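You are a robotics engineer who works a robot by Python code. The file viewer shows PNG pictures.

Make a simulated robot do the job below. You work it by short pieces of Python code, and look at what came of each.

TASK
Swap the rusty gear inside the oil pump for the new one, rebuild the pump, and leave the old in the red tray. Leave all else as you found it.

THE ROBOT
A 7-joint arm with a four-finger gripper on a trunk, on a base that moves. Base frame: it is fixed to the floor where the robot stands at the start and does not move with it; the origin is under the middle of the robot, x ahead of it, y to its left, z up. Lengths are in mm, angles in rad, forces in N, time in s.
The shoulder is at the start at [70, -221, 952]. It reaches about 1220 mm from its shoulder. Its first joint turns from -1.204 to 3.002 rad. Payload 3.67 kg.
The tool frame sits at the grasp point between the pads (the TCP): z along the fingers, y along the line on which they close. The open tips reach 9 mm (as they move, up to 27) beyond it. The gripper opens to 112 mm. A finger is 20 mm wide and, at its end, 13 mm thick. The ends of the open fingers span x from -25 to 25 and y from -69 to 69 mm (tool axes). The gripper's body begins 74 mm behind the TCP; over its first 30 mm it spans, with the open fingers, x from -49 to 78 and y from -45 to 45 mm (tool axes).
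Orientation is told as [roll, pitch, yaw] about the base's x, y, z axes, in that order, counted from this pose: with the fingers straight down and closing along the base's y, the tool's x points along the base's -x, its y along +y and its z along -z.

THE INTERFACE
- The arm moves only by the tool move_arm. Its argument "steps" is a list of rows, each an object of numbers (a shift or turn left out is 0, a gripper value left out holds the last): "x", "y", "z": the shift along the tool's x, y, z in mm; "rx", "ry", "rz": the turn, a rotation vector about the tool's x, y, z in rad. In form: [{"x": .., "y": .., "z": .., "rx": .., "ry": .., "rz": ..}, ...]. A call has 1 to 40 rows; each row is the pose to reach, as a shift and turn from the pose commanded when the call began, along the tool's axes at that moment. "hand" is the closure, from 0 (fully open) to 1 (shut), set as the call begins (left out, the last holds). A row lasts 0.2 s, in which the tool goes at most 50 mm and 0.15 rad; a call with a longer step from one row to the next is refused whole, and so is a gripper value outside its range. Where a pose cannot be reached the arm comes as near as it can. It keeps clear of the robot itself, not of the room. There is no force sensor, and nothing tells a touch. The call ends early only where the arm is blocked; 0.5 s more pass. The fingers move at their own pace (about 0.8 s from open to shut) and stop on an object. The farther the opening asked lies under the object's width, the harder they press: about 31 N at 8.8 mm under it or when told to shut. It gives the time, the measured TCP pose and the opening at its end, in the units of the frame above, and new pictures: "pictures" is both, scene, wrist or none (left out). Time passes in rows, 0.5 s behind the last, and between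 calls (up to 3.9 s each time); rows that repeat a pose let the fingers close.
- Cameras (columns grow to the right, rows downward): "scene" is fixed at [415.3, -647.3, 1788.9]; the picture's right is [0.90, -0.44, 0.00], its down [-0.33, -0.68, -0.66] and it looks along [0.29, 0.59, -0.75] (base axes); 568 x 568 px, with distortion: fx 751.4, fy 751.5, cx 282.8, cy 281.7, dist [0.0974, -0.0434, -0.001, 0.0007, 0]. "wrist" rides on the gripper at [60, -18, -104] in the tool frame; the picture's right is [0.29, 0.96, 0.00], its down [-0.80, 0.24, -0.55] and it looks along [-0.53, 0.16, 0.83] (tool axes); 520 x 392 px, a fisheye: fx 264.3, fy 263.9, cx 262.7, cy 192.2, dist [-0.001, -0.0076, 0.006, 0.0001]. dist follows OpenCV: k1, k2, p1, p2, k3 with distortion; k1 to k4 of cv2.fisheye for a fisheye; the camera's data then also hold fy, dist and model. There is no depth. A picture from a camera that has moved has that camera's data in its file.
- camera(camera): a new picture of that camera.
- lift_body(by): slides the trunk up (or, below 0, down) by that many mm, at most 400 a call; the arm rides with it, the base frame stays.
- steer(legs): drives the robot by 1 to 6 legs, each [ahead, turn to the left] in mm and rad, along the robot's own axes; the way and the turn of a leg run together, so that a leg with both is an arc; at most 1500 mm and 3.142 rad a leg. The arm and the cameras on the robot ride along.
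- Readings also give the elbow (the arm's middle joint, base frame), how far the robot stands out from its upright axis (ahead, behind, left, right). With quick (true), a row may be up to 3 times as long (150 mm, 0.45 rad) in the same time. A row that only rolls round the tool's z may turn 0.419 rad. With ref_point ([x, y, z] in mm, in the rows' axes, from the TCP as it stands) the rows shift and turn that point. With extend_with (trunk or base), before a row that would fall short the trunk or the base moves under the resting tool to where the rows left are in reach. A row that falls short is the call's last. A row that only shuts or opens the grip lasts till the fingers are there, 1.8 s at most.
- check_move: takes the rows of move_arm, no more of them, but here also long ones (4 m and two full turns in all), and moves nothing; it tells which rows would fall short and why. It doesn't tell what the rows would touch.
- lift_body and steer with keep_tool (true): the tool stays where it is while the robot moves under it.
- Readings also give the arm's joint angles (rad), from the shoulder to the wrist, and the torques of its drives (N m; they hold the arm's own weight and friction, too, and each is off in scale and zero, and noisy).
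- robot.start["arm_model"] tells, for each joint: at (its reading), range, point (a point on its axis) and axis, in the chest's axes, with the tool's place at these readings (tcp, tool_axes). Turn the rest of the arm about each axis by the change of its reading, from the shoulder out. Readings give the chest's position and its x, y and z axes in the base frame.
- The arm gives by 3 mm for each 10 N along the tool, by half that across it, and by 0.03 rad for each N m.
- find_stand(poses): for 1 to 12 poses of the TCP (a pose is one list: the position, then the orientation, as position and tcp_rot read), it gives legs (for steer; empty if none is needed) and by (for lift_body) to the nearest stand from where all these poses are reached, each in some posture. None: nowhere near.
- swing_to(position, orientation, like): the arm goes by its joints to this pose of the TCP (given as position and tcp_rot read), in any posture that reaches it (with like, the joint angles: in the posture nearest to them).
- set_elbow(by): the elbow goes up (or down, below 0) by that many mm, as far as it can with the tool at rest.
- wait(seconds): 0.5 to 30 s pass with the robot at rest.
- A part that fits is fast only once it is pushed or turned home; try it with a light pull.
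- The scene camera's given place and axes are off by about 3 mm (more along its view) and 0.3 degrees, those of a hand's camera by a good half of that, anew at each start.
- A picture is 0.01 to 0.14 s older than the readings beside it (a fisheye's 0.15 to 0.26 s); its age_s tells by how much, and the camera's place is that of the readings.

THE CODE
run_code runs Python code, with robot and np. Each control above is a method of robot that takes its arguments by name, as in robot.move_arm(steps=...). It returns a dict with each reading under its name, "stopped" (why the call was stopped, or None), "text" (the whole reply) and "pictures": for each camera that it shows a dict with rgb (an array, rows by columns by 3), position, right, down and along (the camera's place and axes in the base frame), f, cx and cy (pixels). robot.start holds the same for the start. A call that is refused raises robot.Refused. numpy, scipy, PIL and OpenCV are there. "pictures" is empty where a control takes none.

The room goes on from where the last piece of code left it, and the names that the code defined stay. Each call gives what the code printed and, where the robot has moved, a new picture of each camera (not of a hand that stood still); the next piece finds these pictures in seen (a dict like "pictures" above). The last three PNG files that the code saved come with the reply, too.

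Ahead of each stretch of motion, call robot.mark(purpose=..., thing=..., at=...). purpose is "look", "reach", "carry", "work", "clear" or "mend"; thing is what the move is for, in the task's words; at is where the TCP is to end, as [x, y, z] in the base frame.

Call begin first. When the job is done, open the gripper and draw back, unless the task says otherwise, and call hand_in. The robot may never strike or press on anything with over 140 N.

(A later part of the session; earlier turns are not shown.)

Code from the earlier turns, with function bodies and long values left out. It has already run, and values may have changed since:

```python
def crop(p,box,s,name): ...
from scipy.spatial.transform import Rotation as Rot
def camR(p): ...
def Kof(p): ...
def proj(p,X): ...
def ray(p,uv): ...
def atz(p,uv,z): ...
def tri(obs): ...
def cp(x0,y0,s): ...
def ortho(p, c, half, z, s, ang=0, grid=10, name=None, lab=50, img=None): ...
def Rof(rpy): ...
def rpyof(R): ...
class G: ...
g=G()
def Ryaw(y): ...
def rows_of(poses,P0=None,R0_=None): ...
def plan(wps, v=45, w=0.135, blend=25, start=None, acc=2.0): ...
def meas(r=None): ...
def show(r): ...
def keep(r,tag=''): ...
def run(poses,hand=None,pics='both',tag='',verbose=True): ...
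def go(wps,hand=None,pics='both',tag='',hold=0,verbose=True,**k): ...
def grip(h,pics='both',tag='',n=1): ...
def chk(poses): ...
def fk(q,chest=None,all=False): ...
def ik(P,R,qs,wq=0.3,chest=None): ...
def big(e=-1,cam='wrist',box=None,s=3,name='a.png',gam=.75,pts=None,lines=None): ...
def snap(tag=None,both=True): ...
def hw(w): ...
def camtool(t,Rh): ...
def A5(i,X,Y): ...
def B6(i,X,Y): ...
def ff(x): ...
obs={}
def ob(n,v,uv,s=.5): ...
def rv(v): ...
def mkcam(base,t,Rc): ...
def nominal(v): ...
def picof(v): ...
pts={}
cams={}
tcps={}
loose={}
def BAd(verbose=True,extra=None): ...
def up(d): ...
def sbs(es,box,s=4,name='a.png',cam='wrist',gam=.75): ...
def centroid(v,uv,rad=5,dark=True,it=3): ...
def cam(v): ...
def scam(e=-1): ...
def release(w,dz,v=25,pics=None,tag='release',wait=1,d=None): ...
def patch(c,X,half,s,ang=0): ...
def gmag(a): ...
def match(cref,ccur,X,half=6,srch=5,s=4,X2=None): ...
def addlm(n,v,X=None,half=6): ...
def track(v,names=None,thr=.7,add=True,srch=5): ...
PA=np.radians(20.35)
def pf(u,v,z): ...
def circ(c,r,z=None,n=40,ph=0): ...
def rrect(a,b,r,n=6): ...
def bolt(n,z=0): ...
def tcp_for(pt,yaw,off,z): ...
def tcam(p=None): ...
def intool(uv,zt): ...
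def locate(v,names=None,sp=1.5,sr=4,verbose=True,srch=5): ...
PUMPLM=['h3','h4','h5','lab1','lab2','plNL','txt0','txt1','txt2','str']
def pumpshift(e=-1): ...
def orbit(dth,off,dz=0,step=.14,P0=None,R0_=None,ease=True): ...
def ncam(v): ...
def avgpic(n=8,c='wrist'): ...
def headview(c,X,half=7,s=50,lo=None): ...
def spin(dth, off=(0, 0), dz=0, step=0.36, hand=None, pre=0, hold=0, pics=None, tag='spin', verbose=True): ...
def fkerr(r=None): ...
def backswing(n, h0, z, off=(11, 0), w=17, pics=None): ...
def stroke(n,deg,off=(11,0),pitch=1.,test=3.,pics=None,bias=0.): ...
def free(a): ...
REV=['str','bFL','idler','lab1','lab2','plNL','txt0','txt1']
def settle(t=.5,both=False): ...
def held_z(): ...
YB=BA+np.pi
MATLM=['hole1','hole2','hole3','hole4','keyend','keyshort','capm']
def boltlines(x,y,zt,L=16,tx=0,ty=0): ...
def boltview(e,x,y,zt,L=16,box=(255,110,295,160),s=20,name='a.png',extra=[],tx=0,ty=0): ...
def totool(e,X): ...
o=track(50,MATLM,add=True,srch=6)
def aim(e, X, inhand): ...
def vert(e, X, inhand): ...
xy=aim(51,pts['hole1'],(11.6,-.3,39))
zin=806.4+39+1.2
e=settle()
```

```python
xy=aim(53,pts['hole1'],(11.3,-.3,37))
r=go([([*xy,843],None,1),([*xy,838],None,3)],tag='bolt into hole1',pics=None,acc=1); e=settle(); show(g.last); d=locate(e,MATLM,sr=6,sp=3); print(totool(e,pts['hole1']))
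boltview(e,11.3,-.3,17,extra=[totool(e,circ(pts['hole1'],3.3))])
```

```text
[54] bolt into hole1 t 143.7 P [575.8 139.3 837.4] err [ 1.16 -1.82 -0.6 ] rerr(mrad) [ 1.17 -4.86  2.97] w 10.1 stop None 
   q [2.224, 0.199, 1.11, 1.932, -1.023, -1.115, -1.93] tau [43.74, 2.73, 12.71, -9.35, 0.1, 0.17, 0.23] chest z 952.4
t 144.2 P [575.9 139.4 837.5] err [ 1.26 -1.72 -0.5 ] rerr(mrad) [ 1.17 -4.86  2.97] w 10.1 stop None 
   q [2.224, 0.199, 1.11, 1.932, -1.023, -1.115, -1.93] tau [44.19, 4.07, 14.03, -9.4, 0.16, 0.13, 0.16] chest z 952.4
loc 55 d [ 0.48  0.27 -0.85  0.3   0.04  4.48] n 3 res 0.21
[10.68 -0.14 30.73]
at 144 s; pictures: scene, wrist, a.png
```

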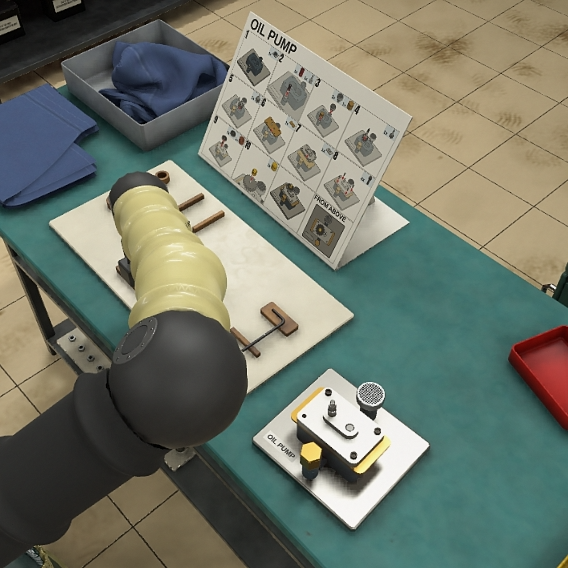

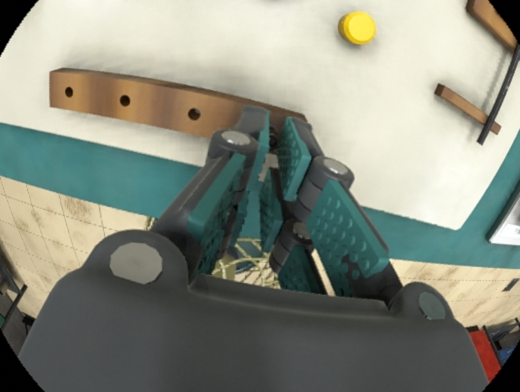

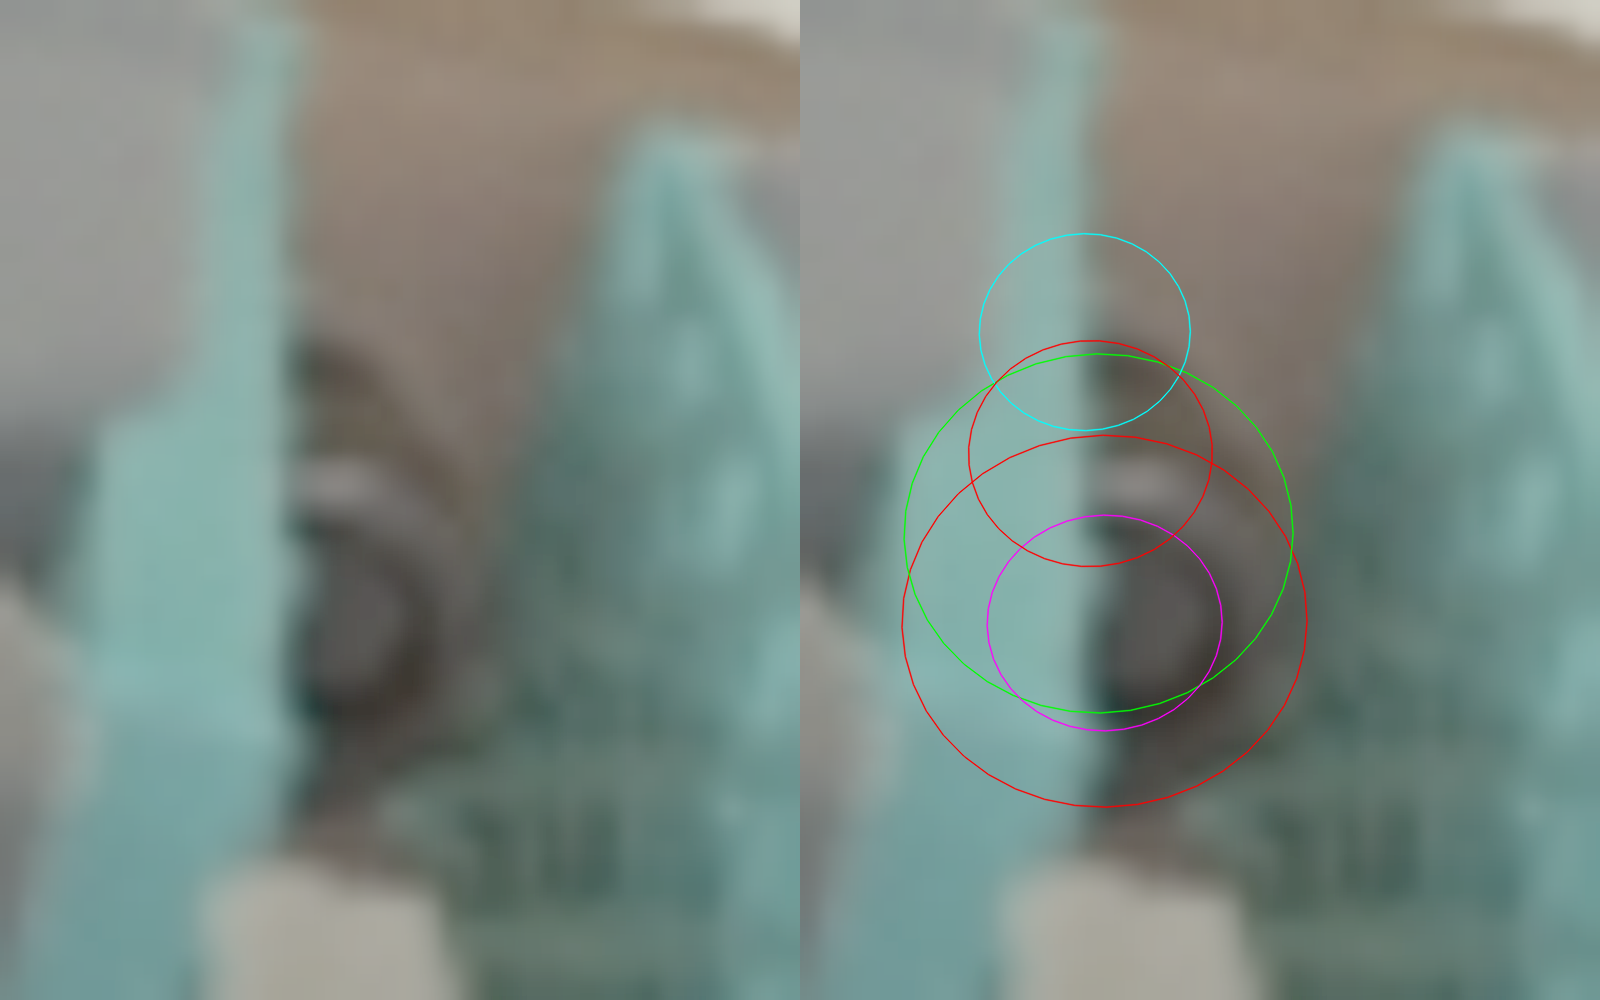

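```python
PC=np.array([725.25,-191.7]); blk={}
xy=g.P[:2]-[.3,.1]
r=go([([*xy,833],None,4)],tag='bolt1 home',pics=None,acc=1); blk[1]=(g.P.copy(),g.R.copy())
def H(h): return PA+np.radians(h)
def turnwps(P0,h0,P1,h1,zc,drop=25,vup=25,vdn=20):
    # up, across with the turn spread over the way, then straight down
    P0=np.array(P0,float); P1=np.array(P1,float); A=np.r_[P0[:2],max(zc[0],P0[2]+5)]; B=np.r_[P1[:2],zc[1]]
    n=max(1,int(np.ceil(abs(h1-h0)/100))); w=[(A,Ryaw(H(h0)),vup)]
    for k in range(1,n+1): w.append((A+(B-A)*k/n,Ryaw(H(h0+(h1-h0)*k/n))))
    return w+[(P1,Ryaw(H(h1)),vdn)]
HB=np.degrees(YB-PA)
robot.mark(purpose='clear',thing='near left cover bolt',at=[g.P[0],g.P[1],850])
P,R=tcp_for(bolt('FL'),H(-35),(10.5,0),893)
p=[(g.P.copy(),g.R)]+plan([(up(20),None,15)],acc=1); run(p,hw(17),None,'bolt1 left'); snap(both=False)
robot.mark(purpose='reach',thing='far left cover bolt',at=[P[0],P[1],875])
r=go(turnwps(g.P,HB,P,-35,(875,935)),tag='over FL',pics=None,w=.145); e=settle(both=True); locate(e,PUMPLM+['bFL','idler'])
g.head=-35
print(totool(e,bolt('FL',856)),totool(e,pts['bFL'])); big(box=(200,60,340,200),s=6,gam=.6); big(e-2,box=(200,60,340,200),s=6,gam=.6,name='b.png');
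```

```text
[56] bolt1 home t 144.9 P [575.5 140.2 836.1] err [ 1.16 -0.82  3.1 ] rerr(mrad) [ 1.89 -7.77  5.97] w 10.1 stop None 
   q [2.213, 0.202, 1.115, 1.934, -1.037, -1.117, -1.923] tau [40.68, 0.99, 10.1, -6.79, -0.08, 0.36, 0.22] chest z 952.8
[57] bolt1 left t 146.6 P [575.  141.4 854.2] err [0.66 0.38 1.2 ] rerr(mrad) [-0.97 -0.23 -3.03] w 16.4 stop None 
   q [2.234, 0.206, 1.129, 1.922, -1.005, -1.141, -1.936] tau [44.32, 4.14, 13.57, -9.25, -0.01, -0.01, 0.09] chest z 952.6
[58] over FL t 153.1 P [ 746.  -142.8  892.4] err [ 2.21 -0.61 -0.6 ] rerr(mrad) [3.66 2.15 3.69] w 16.4 stop None 
   q [2.613, 0.091, 0.239, 1.747, -0.248, -0.909, 0.571] tau [43.89, -1.32, 1.49, -16.01, 0.14, 0.11, 0.13] chest z 951.1
loc 59 d [ 1.04  1.75 -1.32  1.48 -0.89 -0.91] n 3 res 0.66
[11.09 -1.9  35.68] [10.8  -2.1  36.36]
at 154 s; pictures: scene, wrist, a.png, b.png
```

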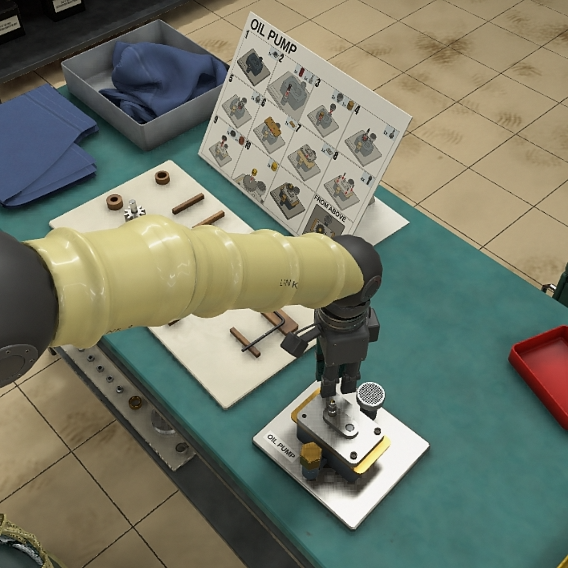

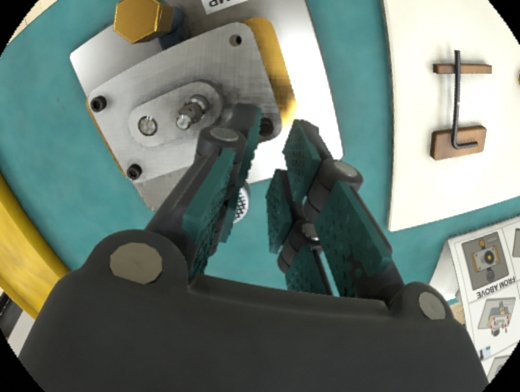

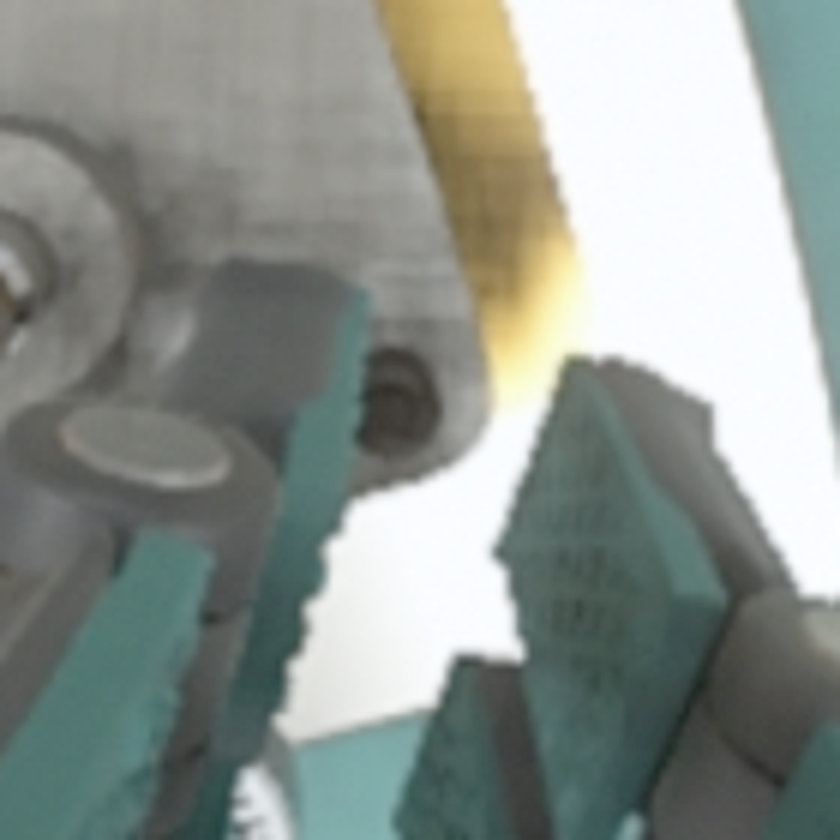

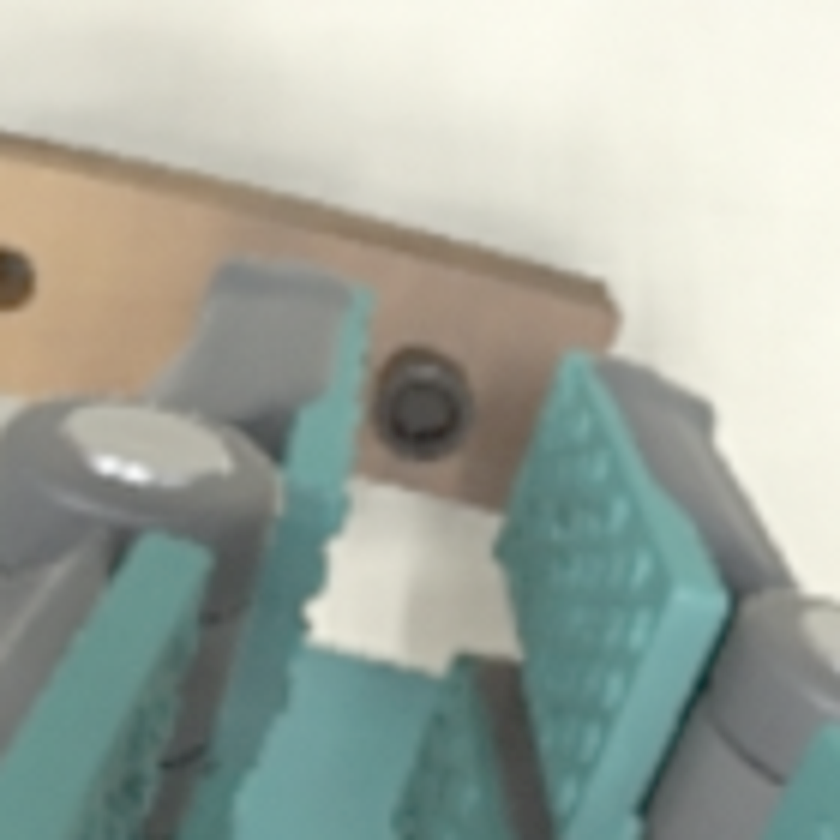

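```python
print(intool(cp(200,60,6)(388,410),35.7))
DEV={'FL':([-35,20,60,155],[[1.0,1.6],[.4,1.0],[.5,.4],[.3,.2]])}
OFF={'FL':(10.5,0),'NL':(11,0)}
def bpose(n,h,z):
    hs,ds=DEV[n]; ds=np.array(ds); d=np.array([np.interp(h,hs,ds[:,0]),np.interp(h,hs,ds[:,1])])
    return tcp_for(bolt(n)[:2]-d,H(h),OFF[n],z)
def arc(n,h0,h1,z0,z1,step=.148):
    L=abs(np.radians(h1-h0))/step; a=min(1.5,L); m=max(1,int(np.ceil(L+a-1e-5))); tt=np.linspace(0,L+a,m+1)[1:]
    s=np.clip(np.where(tt<a,tt**2/(2*a),np.where(tt>L,L-(L+a-tt)**2/(2*a),tt-a/2))/L,0,1)
    return [bpose(n,h0+(h1-h0)*k,z0+(z1-z0)*k) for k in s]
def rep(n,r):
    P,_=meas(); print(len(g.log)-1,n,'turn %.0f'%g.turn[n],'err',np.round(P-g.P,1),'fkz %.1f'%fkerr()[2],'w',r['gripper_width'],'tau',r['joint torques'],'q7',r['joint angles'][6],r['stopped'])
    return P[2]-g.P[2],fkerr()[2]
def turn(n,h0,h1,z,test=0.,bias=0.):
    z1=z+(h1-h0)/360+bias; p=[bpose(n,h0,z)]*2+arc(n,h0,h1,z,z1)
    if test: p+=[bpose(n,h1,z1+test)]
    r=run(p,1,None,'turn '+n,verbose=False); g.turn[n]+=h1-h0; g.head=h1
    if r['stopped']: raise Exception(r['text'])
    return rep(n,r)
def back(n,h1,z,w=17):
    p=[bpose(n,g.head,z+.5)]+arc(n,g.head,h1,z+.5,z); r=run(p,hw(w),None,'back '+n,verbose=False); g.head=h1
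    if r['stopped']: raise Exception(r['text'])
ZG=[875.0,875.2,875.4,875.6,875.9,876.2,876.5,876.8,877.0]
P,R=bpose('FL',-35,ZG[0]+.3); r=go([(P+[0,0,6],R,8),(P,R,4)],pics=None,tag='at FL'); snap(both=False)
robot.mark(purpose='work',thing='far left cover bolt',at=[*bolt('FL')[:2],877])
g.turn['FL']=0; turn('FL',-35,153,ZG[0]+.3); snap(both=False)
back('FL',-35,ZG[1]+.3); snap(both=False); turn('FL',-35,153,ZG[1]+.3); snap(both=False)
sbs([60,61,62,63],(245,105,295,165),s=9,gam=.5)
```

```text
[10.63 -2.79 35.7 ]
[60] at FL t 154.8 P [ 743.9 -144.3  874.7] err [ 1.11 -0.51 -0.6 ] rerr(mrad) [3.66 2.15 4.69] w 16.4 stop None 
   q [2.597, 0.091, 0.232, 1.761, -0.251, -0.876, 0.569] tau [43.28, -0.97, 1.71, -15.36, -0.12, 0.19, -0.01] chest z 951.1
61 FL turn 188 err [ 0.4 -1.7 -0.9] fkz 0.1 w 10.2 tau [45.0, -11.72, 15.33, -7.81, 0.93, 0.54, 0.36] q7 -2.121 None
63 FL turn 376 err [ 2.3 -2.5  0.5] fkz 1.9 w 8.7 tau [42.91, -11.79, 14.83, -4.3, 1.48, -0.06, 0.35] q7 -2.114 None
at 172 s; pictures: scene, wrist, a.png
```

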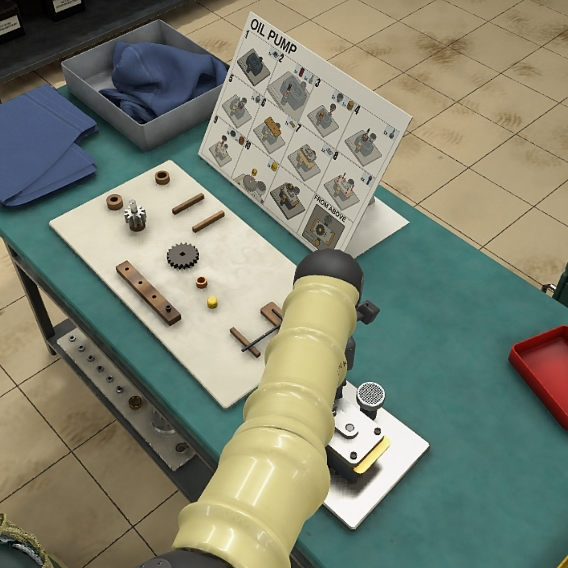

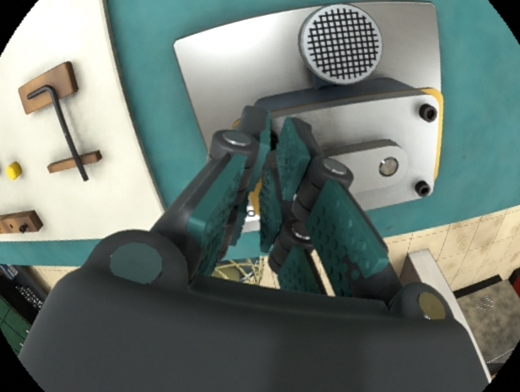

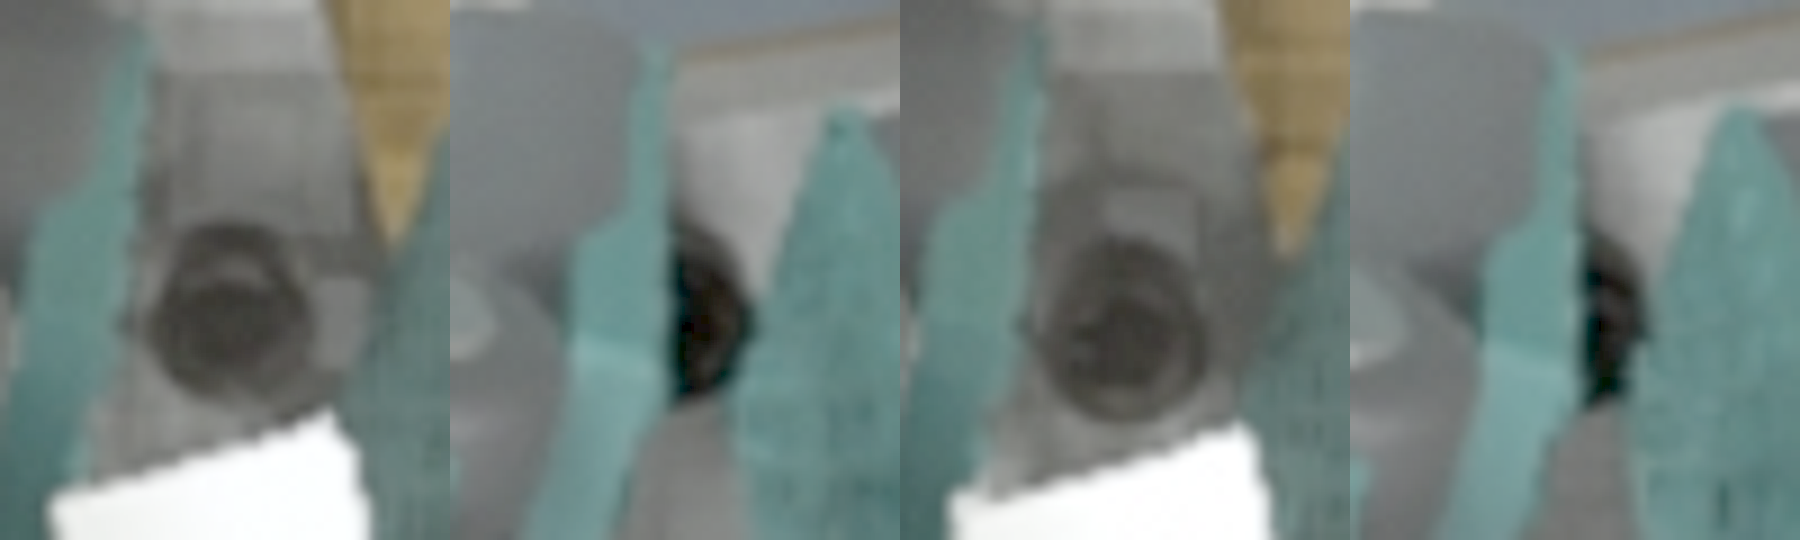

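```python
for k in range(2,8):
    back('FL',-35,ZG[k]); a=turn('FL',-35,153,ZG[k],test=3.5 if k==7 else 0)
e=settle(); show(g.last); print(fkerr()); locate(e,REV+['keyend','keyshort'],sp=3,sr=8); boltview(e,10.7,-.3,17)
```

```text
65 FL turn 564 err [ 3.5 -1.6  0.1] fkz 1.2 w 9.7 tau [45.86, -10.59, 15.95, -6.52, 1.32, -0.41, 0.3] q7 -2.114 None
67 FL turn 752 err [ 1.6 -3.2 -0.6] fkz 0.8 w 9.4 tau [46.31, -12.96, 17.6, -7.63, 1.2, 0.29, 0.17] q7 -2.105 None
69 FL turn 940 err [ 1.  -1.7 -0.2] fkz 1.9 w 9.7 tau [46.93, -11.38, 16.89, -8.63, 0.99, 0.41, 0.19] q7 -2.103 None
71 FL turn 1128 err [ 0.9 -2.5  0.1] fkz 0.6 w 9.6 tau [46.44, -11.46, 18.81, -6.85, 1.54, 0.62, 0.15] q7 -2.11 None
73 FL turn 1316 err [ 2.4 -3.  -0. ] fkz 0.5 w 9.7 tau [46.25, -11.18, 15.87, -7.64, 0.7, 0.26, 0.01] q7 -2.105 None
75 FL turn 1504 err [-0.1 -0.9 -0.6] fkz 0.6 w 9.7 tau [45.52, -10.05, 15.14, -9.07, 0.58, 0.23, 0.22] q7 -2.108 None
t 242.1 P [ 722.9 -139.4  880.2] err [ 0.   -0.88 -0.62] rerr(mrad) [-4.73  2.57 -1.52] w 9.7 stop None 
   q [2.304, 0.586, 0.881, 1.808, -1.023, -1.258, -2.105] tau [45.63, -10.67, 15.02, -9.29, 0.39, 0.42, 0.14] chest z 951.5
[ 1.32 -1.36  0.46]
loc 76 d [  1.47   3.9    2.55 -25.97  -3.07  11.66] n 3 res 1.07
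at 242 s; pictures: scene, wrist, a.png
```

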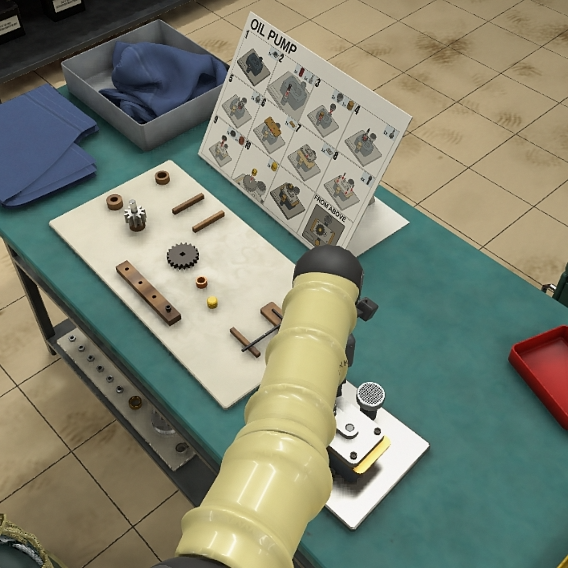

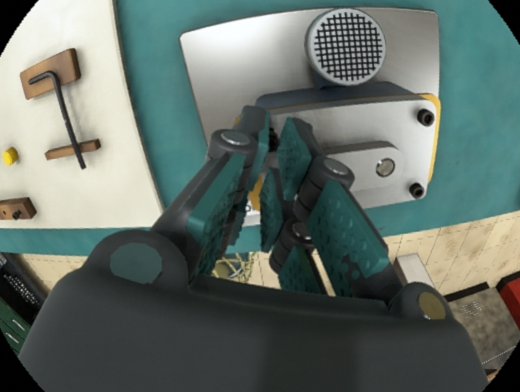

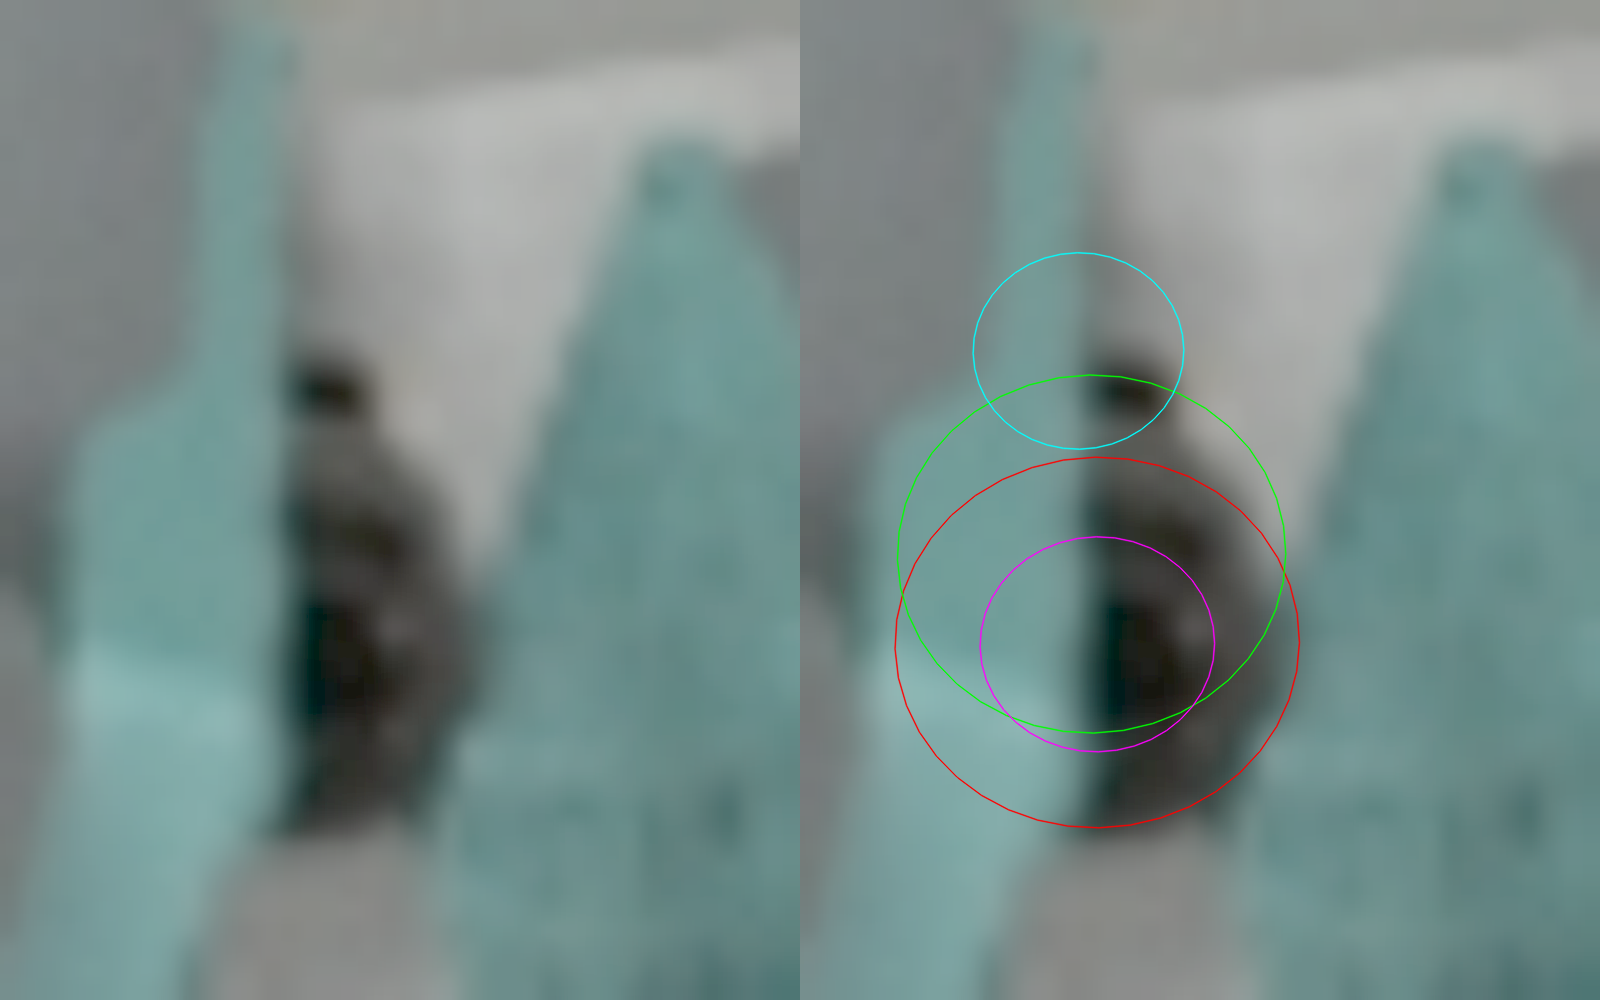

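```python
cams.pop(76,None); tcps.pop(76,None)
def bolt_to_block(name,k,inh,hb=None):
    hb=HB if hb is None else hb
    Ph,Rh=tcp_for(pts['hole%d'%k]-[.3,0,0],H(hb),inh,853)
    robot.mark(purpose='carry',thing=name,at=[Ph[0],Ph[1],836.5])
    w=turnwps(up(20),g.head,Ph,hb,(g.P[2]+52,895))
    go([(up(20),None,8)]+w,tag='over hole%d'%k,pics=None); e=settle(); g.head=hb
    locate(e,[n for n in MATLM if n not in g.used],sr=6,sp=3); print('hole in tool',totool(e,pts['hole%d'%k])); return e
g.used={'hole1'}
e=bolt_to_block('far left cover bolt',2,(10.6,-.3)); boltview(e,10.6,-.3,16.5,extra=[totool(e,circ(pts['hole2'],3.3))])
```

```text
[77] over hole2 t 245.7 P [565.9 180.9 852.8] err [ 1.8  -0.94 -0.2 ] rerr(mrad) [-4.36  1.01  0.98] w 9.7 stop None 
   q [2.262, 0.117, 1.117, 1.874, -0.946, -1.11, -1.936] tau [43.21, 7.78, 14.1, -9.9, 0.23, 0.12, 0.07] chest z 951.0
loc 78 d [ 1.9   0.15 -0.4  -2.   -1.82  1.13] n 3 res 0.24
hole in tool [ 9.01 -0.74 46.41]
at 246 s; pictures: scene, wrist, a.png
```

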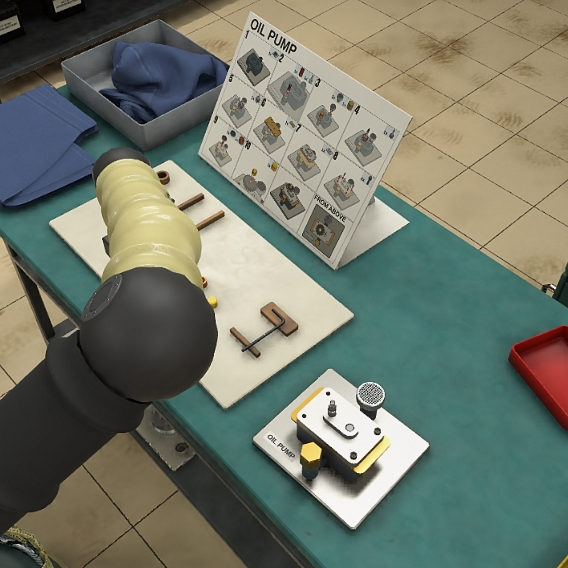

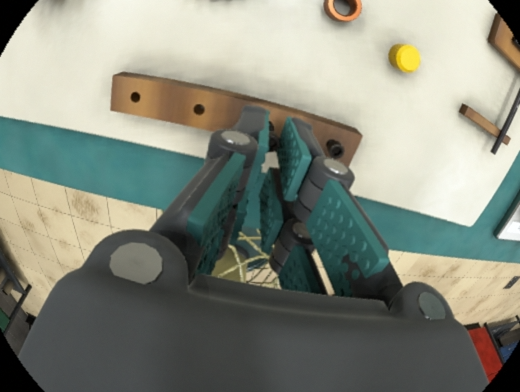

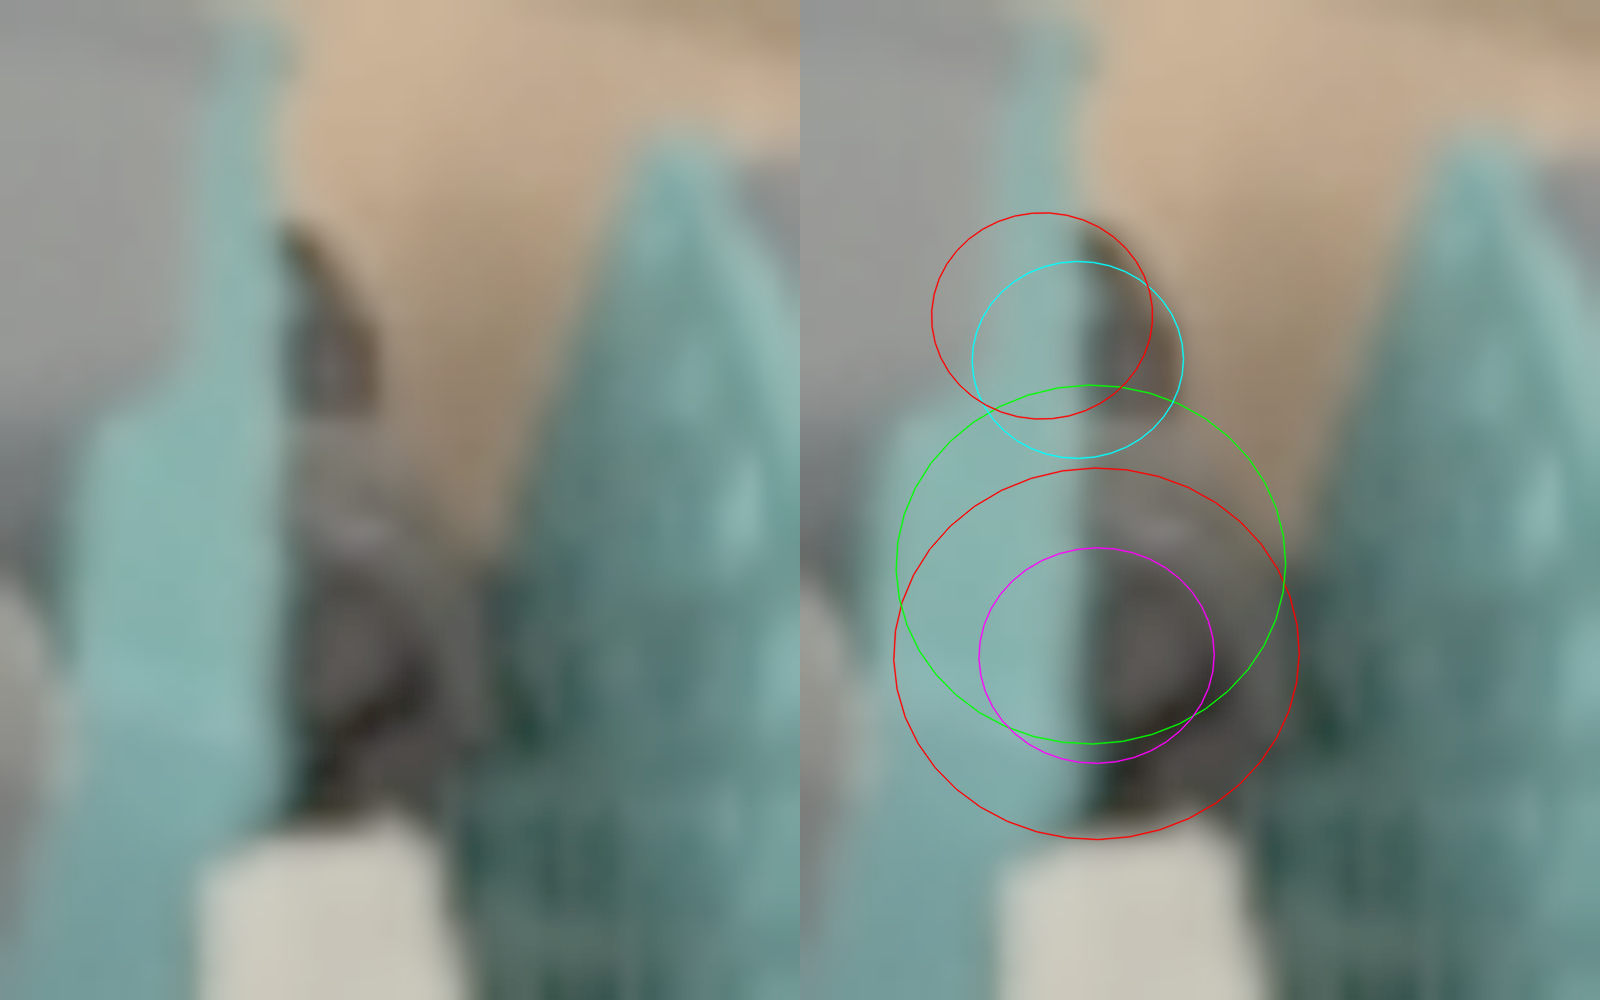

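```python
def insert_block(e,k,inh,zt=16.5,zend=None):
    X=pts['hole%d'%k]; tip=(*inh,zt+22); names=[n for n in MATLM if n not in g.used]; zin=X[2]+zt+22+.6
    xy=aim(e,X,tip); go([([*xy,zin+1.5],None,4)],pics=None,verbose=False,acc=1); e=settle(); locate(e,names,sr=6,sp=3); t=totool(e,X); print('hole in tool',t)
    xy=aim(e,X,tip) if np.hypot(*(t[:2]-inh))>.35 else g.P[:2]
    go([([*xy,zin+1],None,1),([*xy,zin-4],None,3)],pics=None,verbose=False,acc=1); e=settle(); d=locate(e,names,sr=6,sp=3); show(g.last); print('hole in tool',totool(e,X))
    return e,d
e,d=insert_block(78,2,(10.6,-.3)); boltview(e,10.6,-.3,16.5,extra=[totool(e,circ(pts['hole2'],3.3))])
```

```text
loc 80 d [ 1.43 -0.39 -0.73 -1.7  -1.26  0.85] n 3 res 0.15
hole in tool [11.2  -0.71 39.86]
loc 82 d [ 0.88  0.29  0.18 -2.23 -1.25 -0.02] n 4 res 0.27
t 249.2 P [564.2 181.7 841.6] err [ 1.25 -0.69  0.31] rerr(mrad) [-3.89 -0.93 -1.03] w 9.7 stop None 
   q [2.257, 0.108, 1.107, 1.885, -0.956, -1.091, -1.925] tau [42.69, 5.74, 12.54, -9.6, 0.28, 0.27, 0.12] chest z 951.0
hole in tool [10.99  0.48 35.27]
at 249 s; pictures: scene, wrist, a.png
```

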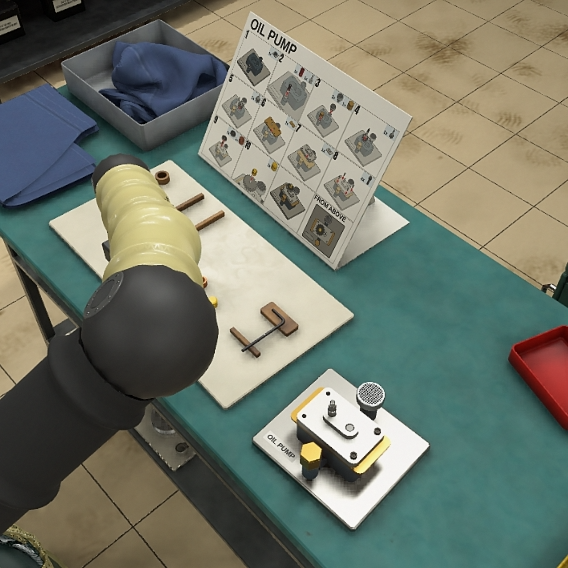

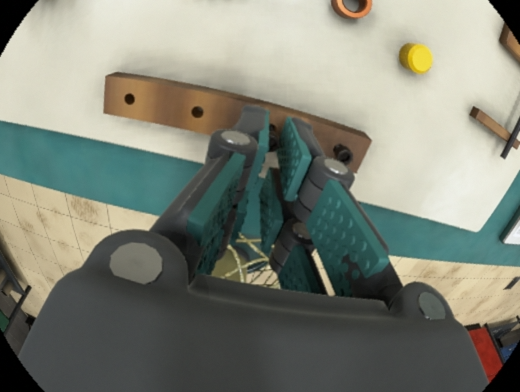

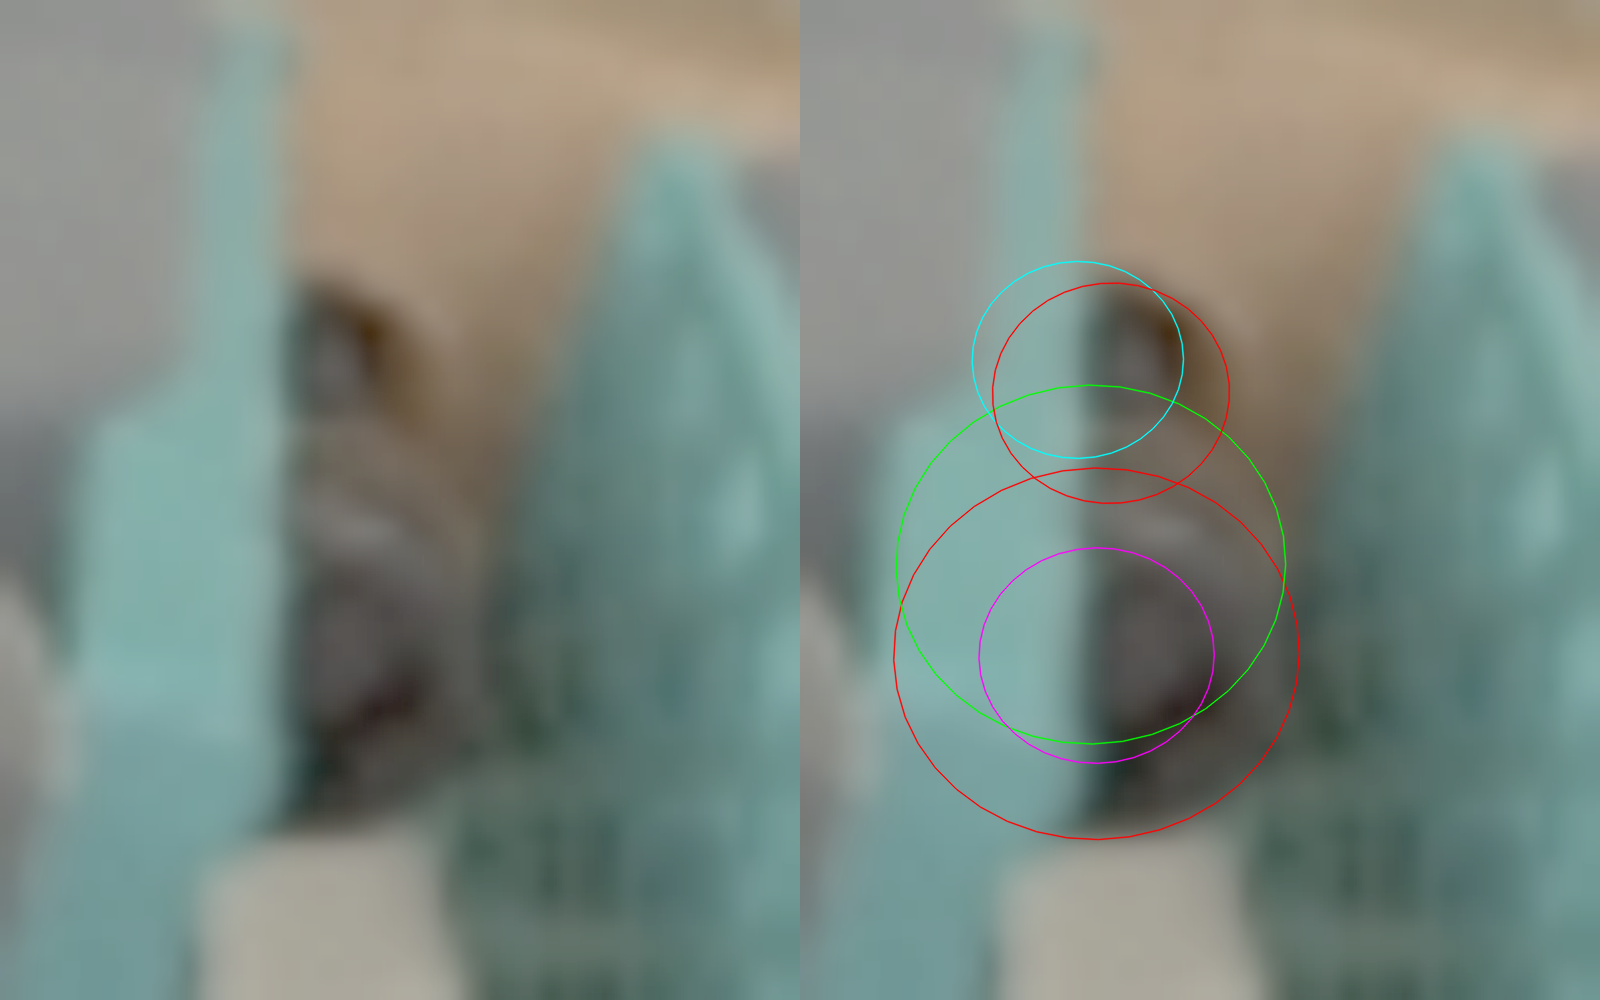

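```python
xy=g.P[:2]+.7*(aim(e,pts['hole2'],(10.6,-.3,35))-g.P[:2])
go([([*xy,g.P[2]-.5],None,1),([*xy,836],None,3)],pics=None,acc=1,tag='bolt2 home'); e=settle(); d=locate(e,[n for n in MATLM if n not in g.used],sr=6,sp=3); print(totool(e,pts['hole2'])); blk[2]=(g.P.copy(),g.R.copy())
boltview(e,10.6,-.3,16.5,extra=[totool(e,circ(pts['hole2'],3.3))])
```

```text
[83] bolt2 home t 250.4 P [563.7 181.1 836.8] err [ 0.36 -0.82  0.8 ] rerr(mrad) [-4.36  1.01  0.98] w 9.7 stop None 
   q [2.251, 0.106, 1.101, 1.887, -0.96, -1.084, -1.923] tau [43.36, 8.46, 13.68, -10.45, 0.23, 0.24, 0.05] chest z 951.0
loc 84 d [ 0.49  0.64  0.12 -2.67 -1.1   0.47] n 4 res 0.33
[11.01  0.38 29.93]
at 251 s; pictures: scene, wrist, a.png
```

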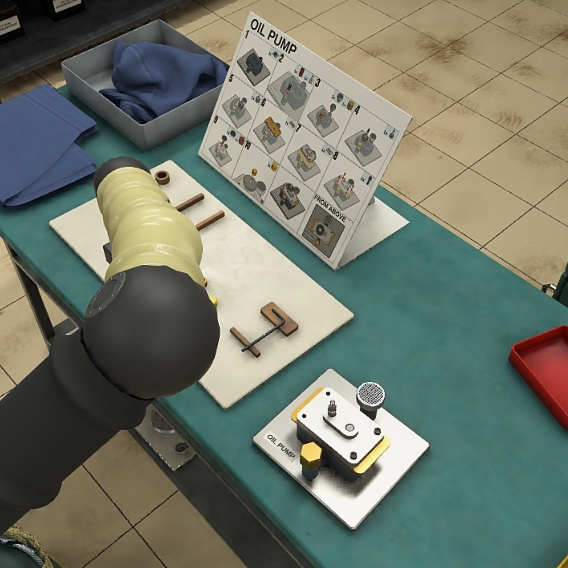

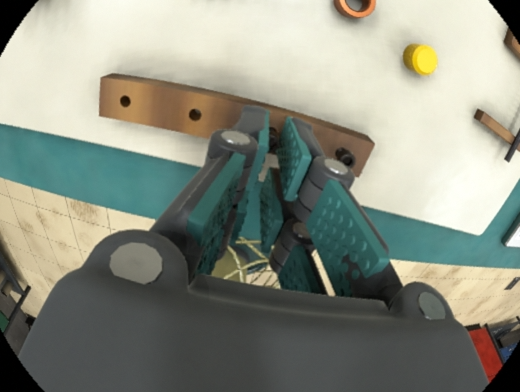

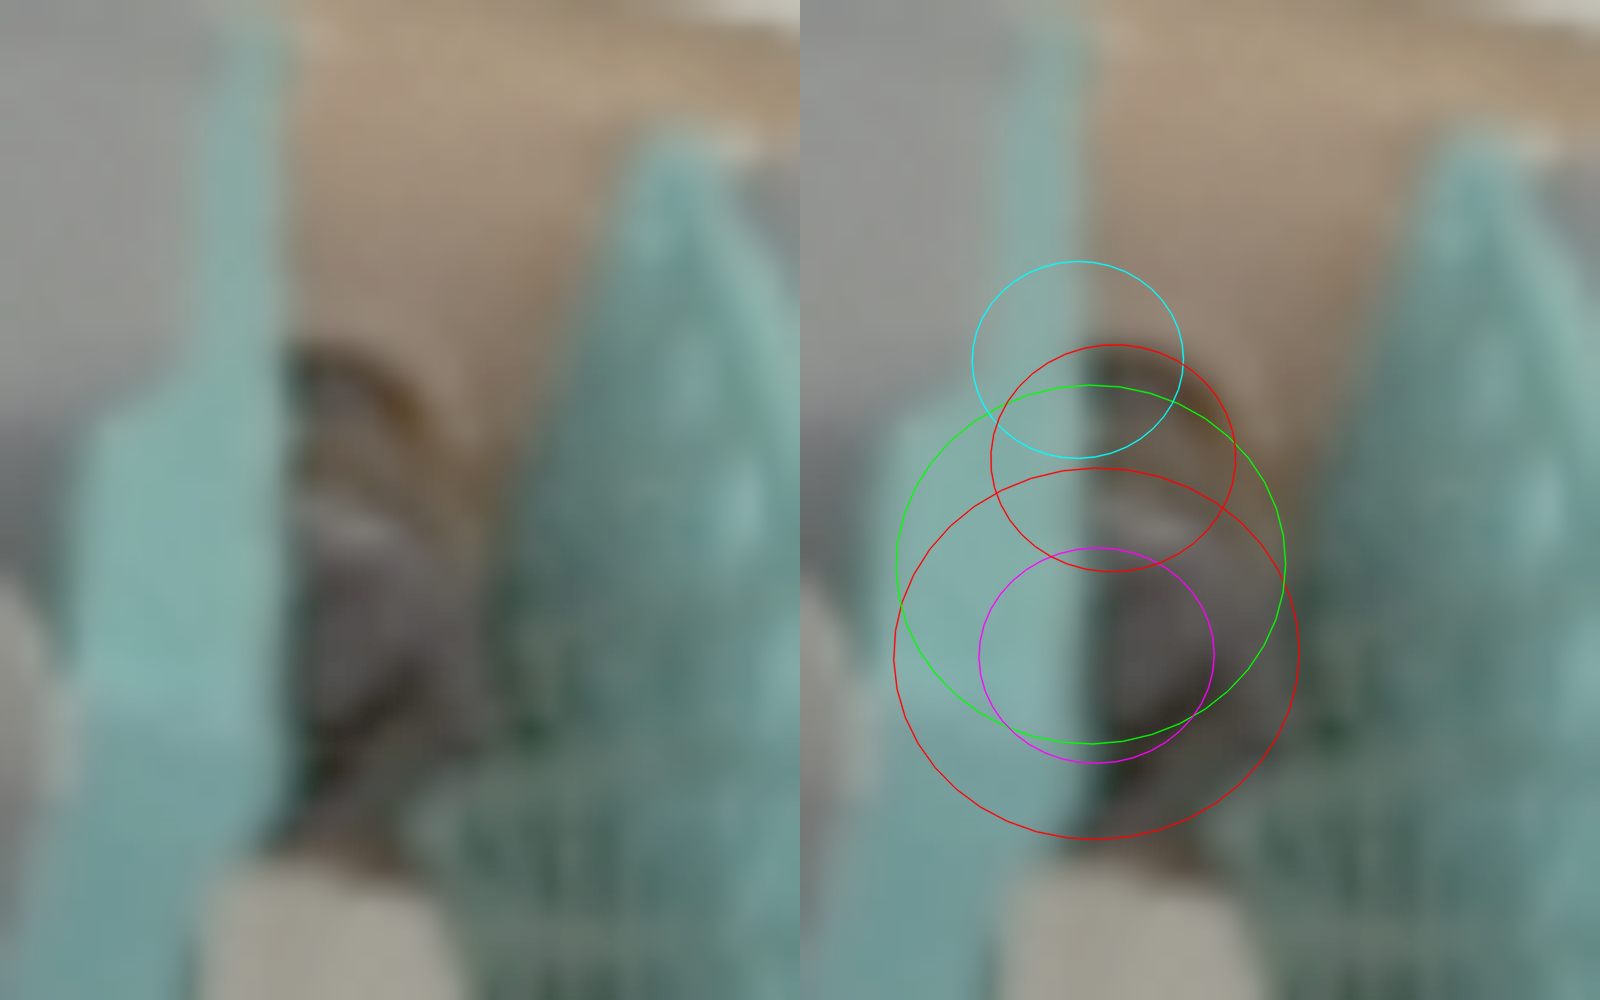

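```python
OFF.update({'NR':(10.5,0),'FR':(10.5,0)}); DEV['NR']=([-220,0],[[0,0],[0,0]]); DEV['FR']=([-220,0],[[0,0],[0,0]])
def chkpath(n,hs):
    w=turnwps(g.P,HB,bpose(n,hs[0],880)[0],hs[0],(875,935)); poses=[(q[0],q[1]) for q in w]+[bpose(n,h,876) for h in np.linspace(hs[0],hs[1],4)]
    rows=rows_of(poses)
    # unwrap the turn so that long rows keep their sense
    prev=0
    for r_ in rows:
        a=r_['rz']; a+=2*np.pi*np.round((prev-a)/(2*np.pi)); r_['rz']=float(a); r_['rx']=r_['ry']=0.; prev=a
    print(n,hs,robot.check_move(steps=rows)['text'])
chkpath('FR',(-135,53)); chkpath('NR',(-213,-25)); chkpath('NR',(-190,-25)); chkpath('NR',(-170,-25))
```

```text
FR (-135, 53) every row is in reach
NR (-213, -25) every row is in reach
NR (-190, -25) every row is in reach
NR (-170, -25) every row is in reach
at 251 s; pictures: scene, wrist
```

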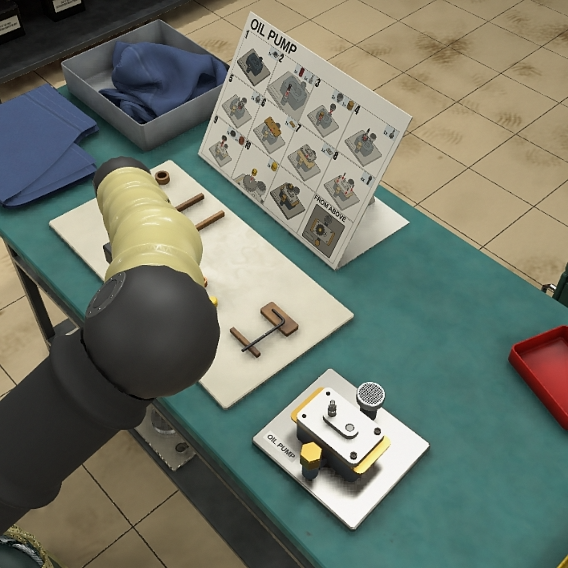

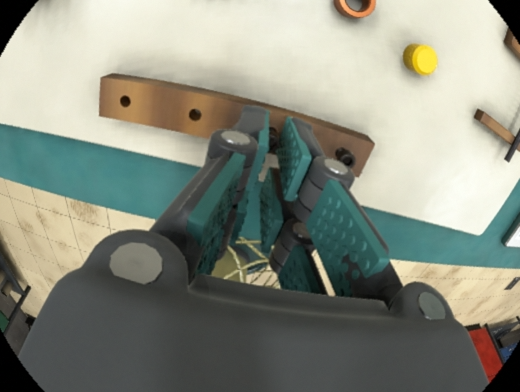

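```python
def leave_bolt(name):
    robot.mark(purpose='clear',thing=name,at=[g.P[0],g.P[1],g.P[2]+20])
    p=[(g.P.copy(),g.R)]*2+plan([(up(20),None,15)],acc=1); run(p,hw(17),None,'left',verbose=False); snap(both=False)
snap(); print(pumpshift())
leave_bolt('far left cover bolt'); g.used.add('hole2'); big(box=(200,60,400,200),s=5,gam=.6,name='b.png')
DEV['FR']=([-135,55],[[.8,1.4],[.5,.5]])
P,R=bpose('FR',-135,893)
robot.mark(purpose='reach',thing='far right cover bolt',at=[P[0],P[1],875])
r=go(turnwps(g.P,HB,P,-135,(890,965)),tag='over FR',pics=None,w=.145); e=settle(both=True); g.head=-135
big(box=(200,60,340,200),s=6,gam=.6); locate(e,PUMPLM+['idler']); print(totool(e,bolt('FR',856)))
```

```text
{'txt': ([-0.0, -0.1], 0.98), 'str': ([0.0, -0.0], 0.7), 'plNL': ([-0.1, -0.1], 0.98), 'plNR': ([-0.1, -0.1], 0.98), 'hex': ([-0.1, -0.0], 0.99)}
[87] over FR t 262.5 P [ 760.7 -236.   892.7] err [ 0.26  0.73 -0.3 ] rerr(mrad) [2.65 0.99 2.02] w 16.8 stop None 
   q [2.585, -0.223, -0.246, 1.716, 0.393, -0.951, 1.665] tau [43.06, 2.88, -9.17, -14.42, 0.21, 0.18, 0.09] chest z 953.1
loc 88 d [ 0.32  2.88 -0.85  2.76  0.33  1.09] n 6 res 0.87
[ 9.37  1.1  36.14]
at 263 s; pictures: scene, wrist, b.png, a.png
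```

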